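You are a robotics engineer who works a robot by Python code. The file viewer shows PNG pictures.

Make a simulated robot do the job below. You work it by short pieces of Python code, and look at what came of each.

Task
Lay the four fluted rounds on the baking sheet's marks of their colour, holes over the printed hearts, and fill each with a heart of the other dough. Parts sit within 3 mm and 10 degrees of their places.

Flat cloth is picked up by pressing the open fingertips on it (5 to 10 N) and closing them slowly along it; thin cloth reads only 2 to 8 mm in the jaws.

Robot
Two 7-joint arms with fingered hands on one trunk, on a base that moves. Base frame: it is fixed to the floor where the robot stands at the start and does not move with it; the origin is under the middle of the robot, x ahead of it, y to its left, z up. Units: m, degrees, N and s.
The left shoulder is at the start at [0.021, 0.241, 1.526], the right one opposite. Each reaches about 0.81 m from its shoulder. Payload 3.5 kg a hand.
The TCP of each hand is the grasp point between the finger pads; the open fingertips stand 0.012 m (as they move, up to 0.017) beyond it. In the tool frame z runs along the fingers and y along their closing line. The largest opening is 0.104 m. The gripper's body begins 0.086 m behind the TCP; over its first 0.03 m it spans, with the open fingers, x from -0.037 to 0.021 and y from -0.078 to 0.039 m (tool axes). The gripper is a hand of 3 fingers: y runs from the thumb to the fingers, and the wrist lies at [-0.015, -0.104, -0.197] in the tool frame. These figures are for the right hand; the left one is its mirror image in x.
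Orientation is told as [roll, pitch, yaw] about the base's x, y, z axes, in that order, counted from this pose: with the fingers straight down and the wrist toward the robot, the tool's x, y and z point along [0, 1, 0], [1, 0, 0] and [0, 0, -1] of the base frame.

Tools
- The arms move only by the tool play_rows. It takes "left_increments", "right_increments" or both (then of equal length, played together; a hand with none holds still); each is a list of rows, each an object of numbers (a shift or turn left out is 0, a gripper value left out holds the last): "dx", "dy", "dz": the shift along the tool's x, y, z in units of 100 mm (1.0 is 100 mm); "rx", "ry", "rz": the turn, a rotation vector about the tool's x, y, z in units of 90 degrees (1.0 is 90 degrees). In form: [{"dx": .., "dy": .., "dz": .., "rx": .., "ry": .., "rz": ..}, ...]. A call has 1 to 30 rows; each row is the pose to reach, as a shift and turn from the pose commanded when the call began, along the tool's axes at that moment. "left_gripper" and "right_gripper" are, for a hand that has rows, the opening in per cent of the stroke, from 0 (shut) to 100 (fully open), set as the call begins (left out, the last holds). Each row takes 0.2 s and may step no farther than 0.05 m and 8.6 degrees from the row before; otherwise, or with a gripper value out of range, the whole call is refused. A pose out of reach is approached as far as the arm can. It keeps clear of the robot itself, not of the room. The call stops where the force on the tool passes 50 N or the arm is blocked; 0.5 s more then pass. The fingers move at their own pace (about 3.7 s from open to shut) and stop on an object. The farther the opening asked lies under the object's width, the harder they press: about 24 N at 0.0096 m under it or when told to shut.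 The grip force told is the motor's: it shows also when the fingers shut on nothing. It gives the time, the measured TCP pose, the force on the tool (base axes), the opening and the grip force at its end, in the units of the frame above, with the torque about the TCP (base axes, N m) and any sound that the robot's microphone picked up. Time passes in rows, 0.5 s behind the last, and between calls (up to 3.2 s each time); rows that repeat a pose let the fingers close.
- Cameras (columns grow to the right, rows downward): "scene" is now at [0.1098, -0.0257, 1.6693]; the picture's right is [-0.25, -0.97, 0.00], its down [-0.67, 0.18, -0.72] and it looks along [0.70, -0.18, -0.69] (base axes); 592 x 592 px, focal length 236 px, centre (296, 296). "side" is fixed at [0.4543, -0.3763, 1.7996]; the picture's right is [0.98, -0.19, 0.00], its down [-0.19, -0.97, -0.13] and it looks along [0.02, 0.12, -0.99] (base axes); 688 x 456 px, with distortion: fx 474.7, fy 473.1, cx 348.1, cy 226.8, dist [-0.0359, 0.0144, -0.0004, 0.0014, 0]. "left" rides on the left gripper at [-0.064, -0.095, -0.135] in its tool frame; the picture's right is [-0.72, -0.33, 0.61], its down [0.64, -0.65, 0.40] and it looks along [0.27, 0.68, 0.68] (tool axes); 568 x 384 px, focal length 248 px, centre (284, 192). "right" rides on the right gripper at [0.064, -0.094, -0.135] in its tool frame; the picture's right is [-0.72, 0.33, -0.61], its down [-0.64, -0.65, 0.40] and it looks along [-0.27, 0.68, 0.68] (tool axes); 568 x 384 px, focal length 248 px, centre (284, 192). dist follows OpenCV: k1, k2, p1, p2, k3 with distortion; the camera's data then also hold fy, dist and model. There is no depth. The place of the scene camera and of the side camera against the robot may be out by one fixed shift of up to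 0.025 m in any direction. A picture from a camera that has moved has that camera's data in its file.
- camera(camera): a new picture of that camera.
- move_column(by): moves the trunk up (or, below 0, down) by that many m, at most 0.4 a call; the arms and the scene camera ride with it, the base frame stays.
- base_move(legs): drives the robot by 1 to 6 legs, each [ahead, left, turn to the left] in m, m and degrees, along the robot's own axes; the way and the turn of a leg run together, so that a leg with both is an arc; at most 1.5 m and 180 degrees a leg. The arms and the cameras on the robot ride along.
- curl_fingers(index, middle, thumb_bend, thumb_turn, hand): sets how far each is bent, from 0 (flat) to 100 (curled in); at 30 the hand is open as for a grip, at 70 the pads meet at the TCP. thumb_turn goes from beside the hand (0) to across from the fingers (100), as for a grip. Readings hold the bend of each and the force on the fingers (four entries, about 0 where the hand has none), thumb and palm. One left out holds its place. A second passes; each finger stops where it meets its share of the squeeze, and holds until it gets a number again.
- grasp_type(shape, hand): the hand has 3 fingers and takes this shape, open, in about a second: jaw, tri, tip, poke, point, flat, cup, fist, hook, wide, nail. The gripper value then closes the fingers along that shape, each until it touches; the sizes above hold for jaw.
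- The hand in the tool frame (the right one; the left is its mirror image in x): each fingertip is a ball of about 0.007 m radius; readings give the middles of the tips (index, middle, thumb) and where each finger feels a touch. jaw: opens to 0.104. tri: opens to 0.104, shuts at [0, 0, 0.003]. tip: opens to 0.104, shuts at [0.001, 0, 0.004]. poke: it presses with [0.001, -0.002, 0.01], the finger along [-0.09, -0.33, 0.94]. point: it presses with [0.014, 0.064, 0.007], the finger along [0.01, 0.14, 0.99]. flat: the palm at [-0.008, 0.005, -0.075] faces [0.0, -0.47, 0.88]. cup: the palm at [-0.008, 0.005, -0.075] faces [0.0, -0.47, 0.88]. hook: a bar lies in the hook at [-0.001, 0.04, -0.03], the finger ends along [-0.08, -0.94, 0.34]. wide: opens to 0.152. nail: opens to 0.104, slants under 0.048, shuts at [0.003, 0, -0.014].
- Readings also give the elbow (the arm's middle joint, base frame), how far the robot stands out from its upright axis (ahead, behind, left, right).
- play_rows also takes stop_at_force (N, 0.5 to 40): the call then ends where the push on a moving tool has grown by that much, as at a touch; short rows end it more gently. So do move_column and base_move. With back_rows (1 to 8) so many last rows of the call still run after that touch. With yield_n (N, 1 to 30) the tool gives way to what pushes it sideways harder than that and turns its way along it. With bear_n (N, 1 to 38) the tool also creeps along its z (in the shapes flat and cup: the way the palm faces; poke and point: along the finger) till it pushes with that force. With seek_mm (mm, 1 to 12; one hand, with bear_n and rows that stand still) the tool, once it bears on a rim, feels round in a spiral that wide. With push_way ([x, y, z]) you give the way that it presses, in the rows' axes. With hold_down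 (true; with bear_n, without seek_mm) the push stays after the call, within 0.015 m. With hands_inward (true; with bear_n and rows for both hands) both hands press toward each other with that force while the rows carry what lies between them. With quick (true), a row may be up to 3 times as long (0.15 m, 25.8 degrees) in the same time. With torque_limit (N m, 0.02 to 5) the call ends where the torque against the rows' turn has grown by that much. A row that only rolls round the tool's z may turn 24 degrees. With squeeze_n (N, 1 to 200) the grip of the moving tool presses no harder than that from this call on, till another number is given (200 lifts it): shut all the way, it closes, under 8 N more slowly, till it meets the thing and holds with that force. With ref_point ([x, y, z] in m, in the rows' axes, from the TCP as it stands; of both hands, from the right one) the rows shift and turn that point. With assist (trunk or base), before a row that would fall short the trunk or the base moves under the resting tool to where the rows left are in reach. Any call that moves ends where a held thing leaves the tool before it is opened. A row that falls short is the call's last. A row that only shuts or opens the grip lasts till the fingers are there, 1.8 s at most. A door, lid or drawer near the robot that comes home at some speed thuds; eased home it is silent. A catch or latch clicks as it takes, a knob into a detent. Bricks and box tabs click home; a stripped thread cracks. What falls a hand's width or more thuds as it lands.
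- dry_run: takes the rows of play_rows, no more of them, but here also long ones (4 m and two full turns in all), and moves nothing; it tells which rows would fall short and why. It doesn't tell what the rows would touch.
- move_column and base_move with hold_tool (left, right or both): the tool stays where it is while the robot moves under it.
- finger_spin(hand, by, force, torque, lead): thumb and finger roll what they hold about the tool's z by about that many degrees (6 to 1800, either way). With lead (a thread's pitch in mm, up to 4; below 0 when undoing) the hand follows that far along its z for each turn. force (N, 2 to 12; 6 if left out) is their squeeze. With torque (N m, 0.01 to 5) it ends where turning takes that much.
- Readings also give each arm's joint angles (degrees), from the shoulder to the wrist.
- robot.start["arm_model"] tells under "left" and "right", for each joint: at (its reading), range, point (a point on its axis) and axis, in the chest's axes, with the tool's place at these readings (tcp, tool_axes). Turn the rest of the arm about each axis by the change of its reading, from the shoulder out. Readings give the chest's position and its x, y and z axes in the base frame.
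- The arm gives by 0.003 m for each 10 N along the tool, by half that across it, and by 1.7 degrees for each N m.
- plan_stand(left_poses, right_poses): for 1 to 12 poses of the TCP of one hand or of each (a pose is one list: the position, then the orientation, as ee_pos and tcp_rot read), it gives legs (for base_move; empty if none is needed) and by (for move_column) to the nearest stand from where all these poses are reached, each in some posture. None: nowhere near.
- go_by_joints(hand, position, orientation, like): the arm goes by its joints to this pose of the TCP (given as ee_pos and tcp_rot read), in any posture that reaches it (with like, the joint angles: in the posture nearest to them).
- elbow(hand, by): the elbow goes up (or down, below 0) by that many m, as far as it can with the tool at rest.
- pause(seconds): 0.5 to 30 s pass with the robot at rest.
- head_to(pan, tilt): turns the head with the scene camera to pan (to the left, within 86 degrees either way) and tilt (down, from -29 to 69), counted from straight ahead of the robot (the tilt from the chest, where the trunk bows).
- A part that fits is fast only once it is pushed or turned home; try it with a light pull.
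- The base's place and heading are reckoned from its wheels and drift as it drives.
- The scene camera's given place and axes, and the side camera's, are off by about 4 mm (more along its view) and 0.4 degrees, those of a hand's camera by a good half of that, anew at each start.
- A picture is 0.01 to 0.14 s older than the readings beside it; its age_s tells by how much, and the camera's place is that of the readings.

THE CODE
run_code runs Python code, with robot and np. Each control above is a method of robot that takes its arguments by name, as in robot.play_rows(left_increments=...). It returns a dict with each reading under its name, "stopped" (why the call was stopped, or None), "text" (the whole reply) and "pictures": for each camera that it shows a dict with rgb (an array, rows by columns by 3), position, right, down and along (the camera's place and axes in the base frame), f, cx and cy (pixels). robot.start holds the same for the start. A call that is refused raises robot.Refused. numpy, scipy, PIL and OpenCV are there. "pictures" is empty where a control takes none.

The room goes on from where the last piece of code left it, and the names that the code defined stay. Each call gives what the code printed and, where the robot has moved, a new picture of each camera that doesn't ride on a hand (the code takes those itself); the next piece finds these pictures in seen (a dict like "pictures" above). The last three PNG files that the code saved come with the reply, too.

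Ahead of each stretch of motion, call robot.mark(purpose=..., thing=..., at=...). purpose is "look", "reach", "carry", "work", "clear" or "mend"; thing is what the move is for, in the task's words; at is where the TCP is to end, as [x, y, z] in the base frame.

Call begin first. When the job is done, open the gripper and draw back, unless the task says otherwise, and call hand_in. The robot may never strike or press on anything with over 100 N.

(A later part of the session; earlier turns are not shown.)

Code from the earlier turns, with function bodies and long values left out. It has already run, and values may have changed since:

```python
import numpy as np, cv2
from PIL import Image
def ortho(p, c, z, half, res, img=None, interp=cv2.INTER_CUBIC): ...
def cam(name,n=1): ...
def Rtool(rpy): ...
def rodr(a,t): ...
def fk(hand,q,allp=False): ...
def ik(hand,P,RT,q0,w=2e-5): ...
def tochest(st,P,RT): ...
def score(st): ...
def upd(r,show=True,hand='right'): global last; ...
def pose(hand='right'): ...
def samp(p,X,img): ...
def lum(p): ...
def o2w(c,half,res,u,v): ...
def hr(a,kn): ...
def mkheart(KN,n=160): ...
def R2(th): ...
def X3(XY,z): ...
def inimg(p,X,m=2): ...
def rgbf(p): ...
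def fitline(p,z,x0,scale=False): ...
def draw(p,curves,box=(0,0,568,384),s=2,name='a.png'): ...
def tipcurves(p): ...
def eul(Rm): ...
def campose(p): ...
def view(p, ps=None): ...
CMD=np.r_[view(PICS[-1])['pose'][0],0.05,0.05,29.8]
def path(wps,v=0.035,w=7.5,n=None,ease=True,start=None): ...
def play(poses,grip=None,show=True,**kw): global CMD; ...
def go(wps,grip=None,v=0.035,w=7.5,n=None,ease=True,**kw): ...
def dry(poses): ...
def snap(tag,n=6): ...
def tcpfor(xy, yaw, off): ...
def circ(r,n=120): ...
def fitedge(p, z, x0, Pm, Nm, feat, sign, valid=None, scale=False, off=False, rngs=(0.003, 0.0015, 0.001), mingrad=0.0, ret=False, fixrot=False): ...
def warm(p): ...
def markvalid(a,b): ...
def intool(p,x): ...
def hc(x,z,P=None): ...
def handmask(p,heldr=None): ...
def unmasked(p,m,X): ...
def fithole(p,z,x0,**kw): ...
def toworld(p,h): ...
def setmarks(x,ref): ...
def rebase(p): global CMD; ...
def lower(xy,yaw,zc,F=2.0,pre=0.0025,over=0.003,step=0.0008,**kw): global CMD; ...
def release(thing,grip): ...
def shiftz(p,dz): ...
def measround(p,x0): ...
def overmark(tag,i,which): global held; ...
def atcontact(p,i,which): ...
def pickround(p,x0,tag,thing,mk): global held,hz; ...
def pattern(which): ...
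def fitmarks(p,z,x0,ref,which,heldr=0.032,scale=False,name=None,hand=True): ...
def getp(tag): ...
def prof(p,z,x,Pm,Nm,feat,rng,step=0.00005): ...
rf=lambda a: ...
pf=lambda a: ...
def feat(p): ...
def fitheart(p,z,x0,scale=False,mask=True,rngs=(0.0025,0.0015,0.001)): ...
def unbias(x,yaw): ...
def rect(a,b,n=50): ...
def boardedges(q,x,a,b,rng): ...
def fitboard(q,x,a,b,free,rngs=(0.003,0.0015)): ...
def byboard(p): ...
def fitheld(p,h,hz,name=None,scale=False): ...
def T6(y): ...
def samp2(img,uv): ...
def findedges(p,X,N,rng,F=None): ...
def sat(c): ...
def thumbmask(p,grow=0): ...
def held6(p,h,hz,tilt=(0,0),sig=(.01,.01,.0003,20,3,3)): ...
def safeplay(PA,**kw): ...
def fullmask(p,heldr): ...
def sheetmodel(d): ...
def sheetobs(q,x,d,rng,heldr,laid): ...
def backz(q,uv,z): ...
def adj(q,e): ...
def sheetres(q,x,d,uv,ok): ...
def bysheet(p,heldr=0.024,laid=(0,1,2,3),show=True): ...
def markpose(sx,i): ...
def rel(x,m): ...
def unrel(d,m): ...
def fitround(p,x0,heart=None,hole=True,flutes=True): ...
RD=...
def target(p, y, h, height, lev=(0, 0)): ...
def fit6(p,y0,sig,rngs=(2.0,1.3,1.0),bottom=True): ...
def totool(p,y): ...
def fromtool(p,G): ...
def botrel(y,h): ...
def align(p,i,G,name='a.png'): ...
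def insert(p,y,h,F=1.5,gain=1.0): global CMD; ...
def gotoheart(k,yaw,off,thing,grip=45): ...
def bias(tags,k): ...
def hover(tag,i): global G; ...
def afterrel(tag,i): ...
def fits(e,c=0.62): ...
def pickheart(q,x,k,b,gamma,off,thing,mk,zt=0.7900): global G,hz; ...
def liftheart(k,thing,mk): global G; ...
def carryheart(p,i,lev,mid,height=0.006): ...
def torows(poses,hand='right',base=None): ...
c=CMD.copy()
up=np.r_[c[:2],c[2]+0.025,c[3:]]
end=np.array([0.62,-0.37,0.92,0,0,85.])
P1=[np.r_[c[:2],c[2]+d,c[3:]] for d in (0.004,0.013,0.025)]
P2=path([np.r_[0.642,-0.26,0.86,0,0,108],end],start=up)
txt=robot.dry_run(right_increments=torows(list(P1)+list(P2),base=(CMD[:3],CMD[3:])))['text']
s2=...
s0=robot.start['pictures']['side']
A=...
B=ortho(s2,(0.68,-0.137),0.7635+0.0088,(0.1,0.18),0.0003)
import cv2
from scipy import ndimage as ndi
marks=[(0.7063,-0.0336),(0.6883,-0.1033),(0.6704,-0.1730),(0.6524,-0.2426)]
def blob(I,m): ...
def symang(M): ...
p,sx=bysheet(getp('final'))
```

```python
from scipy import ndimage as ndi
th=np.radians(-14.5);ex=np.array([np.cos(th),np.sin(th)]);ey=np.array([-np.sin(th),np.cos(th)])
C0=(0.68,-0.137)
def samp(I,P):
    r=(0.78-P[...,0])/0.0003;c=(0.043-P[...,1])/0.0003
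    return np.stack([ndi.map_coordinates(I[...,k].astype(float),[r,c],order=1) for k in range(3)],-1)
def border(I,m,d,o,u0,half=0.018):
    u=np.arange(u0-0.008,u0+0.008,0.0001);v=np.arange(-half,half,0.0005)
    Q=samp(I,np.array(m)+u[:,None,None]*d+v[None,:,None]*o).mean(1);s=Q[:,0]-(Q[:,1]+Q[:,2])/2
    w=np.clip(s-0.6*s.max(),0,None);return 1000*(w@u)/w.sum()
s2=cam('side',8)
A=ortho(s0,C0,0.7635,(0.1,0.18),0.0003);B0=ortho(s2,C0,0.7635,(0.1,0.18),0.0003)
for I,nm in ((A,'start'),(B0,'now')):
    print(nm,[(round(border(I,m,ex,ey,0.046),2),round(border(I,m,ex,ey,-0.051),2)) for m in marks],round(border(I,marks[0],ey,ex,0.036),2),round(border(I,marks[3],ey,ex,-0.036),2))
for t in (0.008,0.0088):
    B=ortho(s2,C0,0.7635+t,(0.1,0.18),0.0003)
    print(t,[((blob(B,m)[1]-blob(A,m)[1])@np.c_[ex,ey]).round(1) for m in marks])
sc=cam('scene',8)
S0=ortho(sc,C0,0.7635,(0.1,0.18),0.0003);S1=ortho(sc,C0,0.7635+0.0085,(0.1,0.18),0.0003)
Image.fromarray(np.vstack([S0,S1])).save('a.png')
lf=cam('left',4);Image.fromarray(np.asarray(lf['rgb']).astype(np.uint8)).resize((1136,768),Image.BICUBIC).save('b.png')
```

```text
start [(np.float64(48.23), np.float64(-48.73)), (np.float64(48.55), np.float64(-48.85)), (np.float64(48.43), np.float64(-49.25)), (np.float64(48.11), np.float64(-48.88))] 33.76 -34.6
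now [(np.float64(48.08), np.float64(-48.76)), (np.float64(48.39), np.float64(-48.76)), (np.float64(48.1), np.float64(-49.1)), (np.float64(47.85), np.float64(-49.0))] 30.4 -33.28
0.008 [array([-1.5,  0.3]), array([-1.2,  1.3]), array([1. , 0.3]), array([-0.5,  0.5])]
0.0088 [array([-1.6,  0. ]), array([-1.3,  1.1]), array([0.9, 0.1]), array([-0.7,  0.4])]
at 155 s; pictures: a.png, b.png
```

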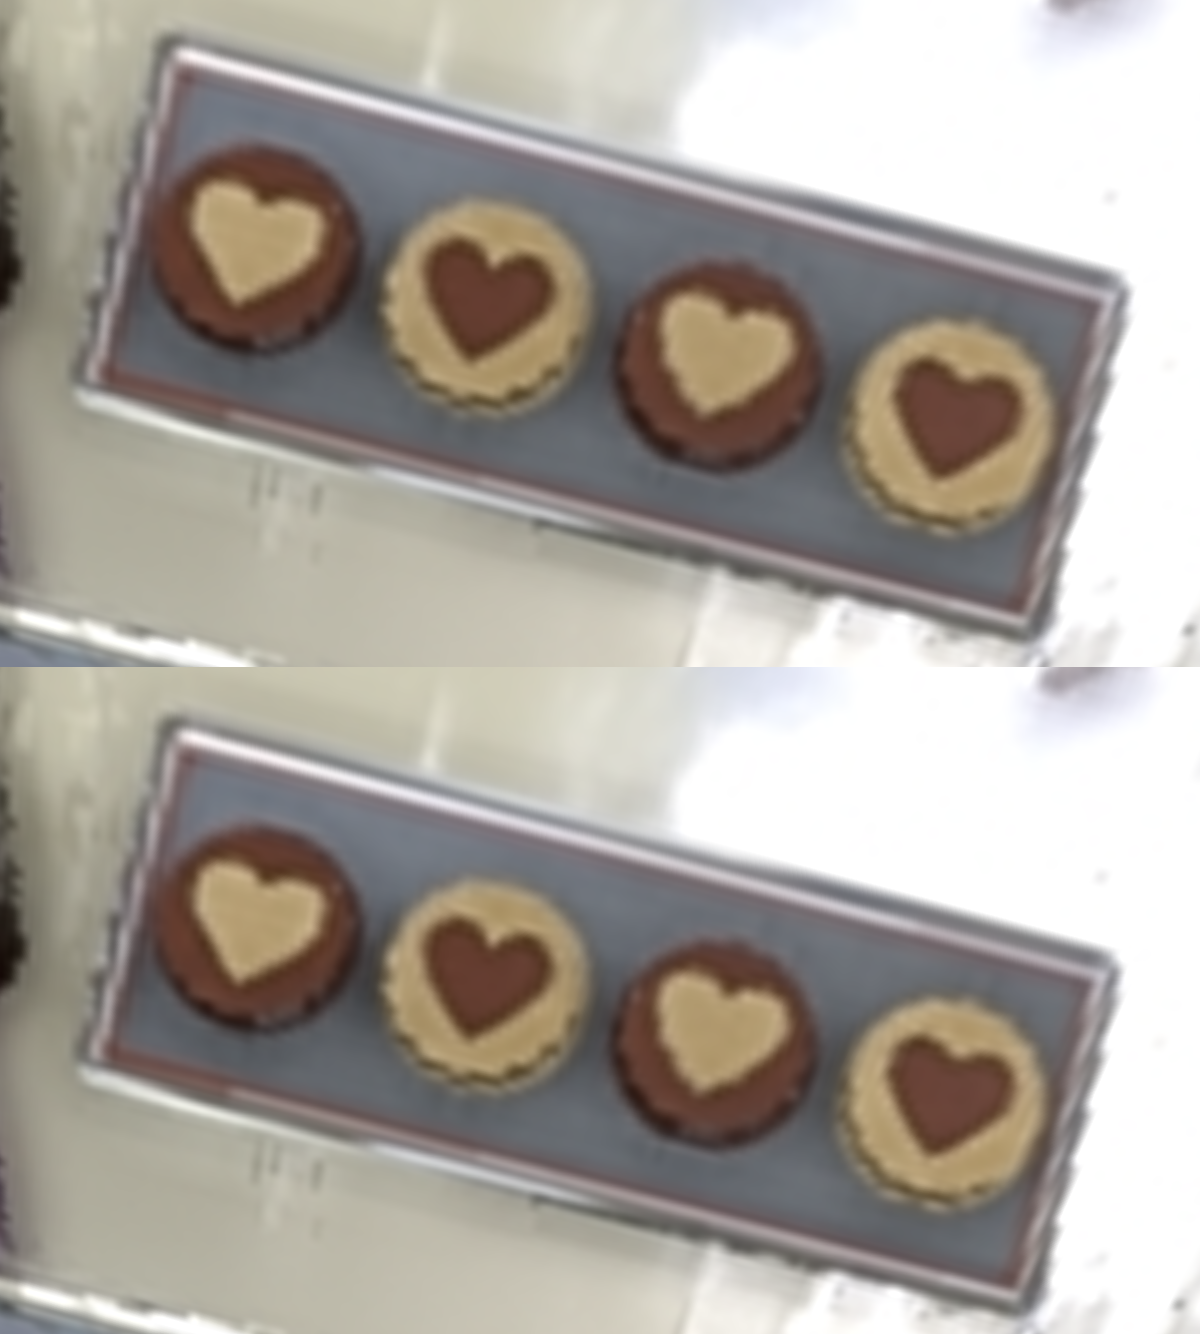

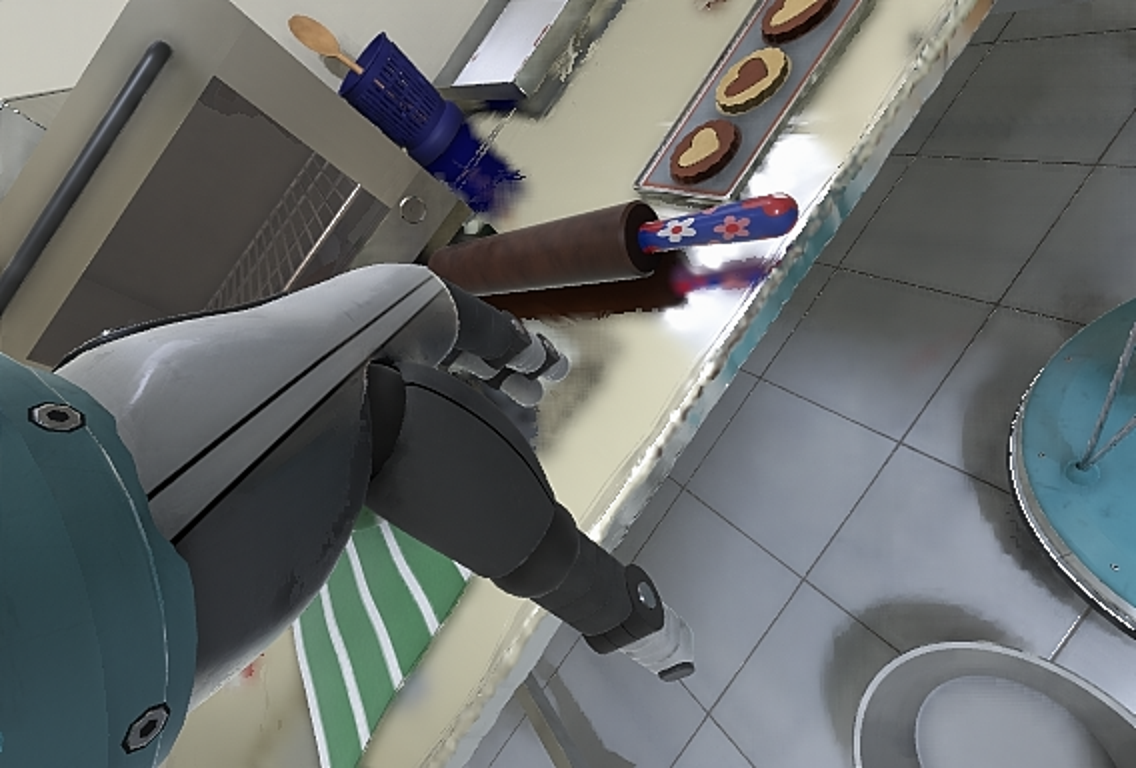

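Request:
hand_in()

```text
Handed in.
```

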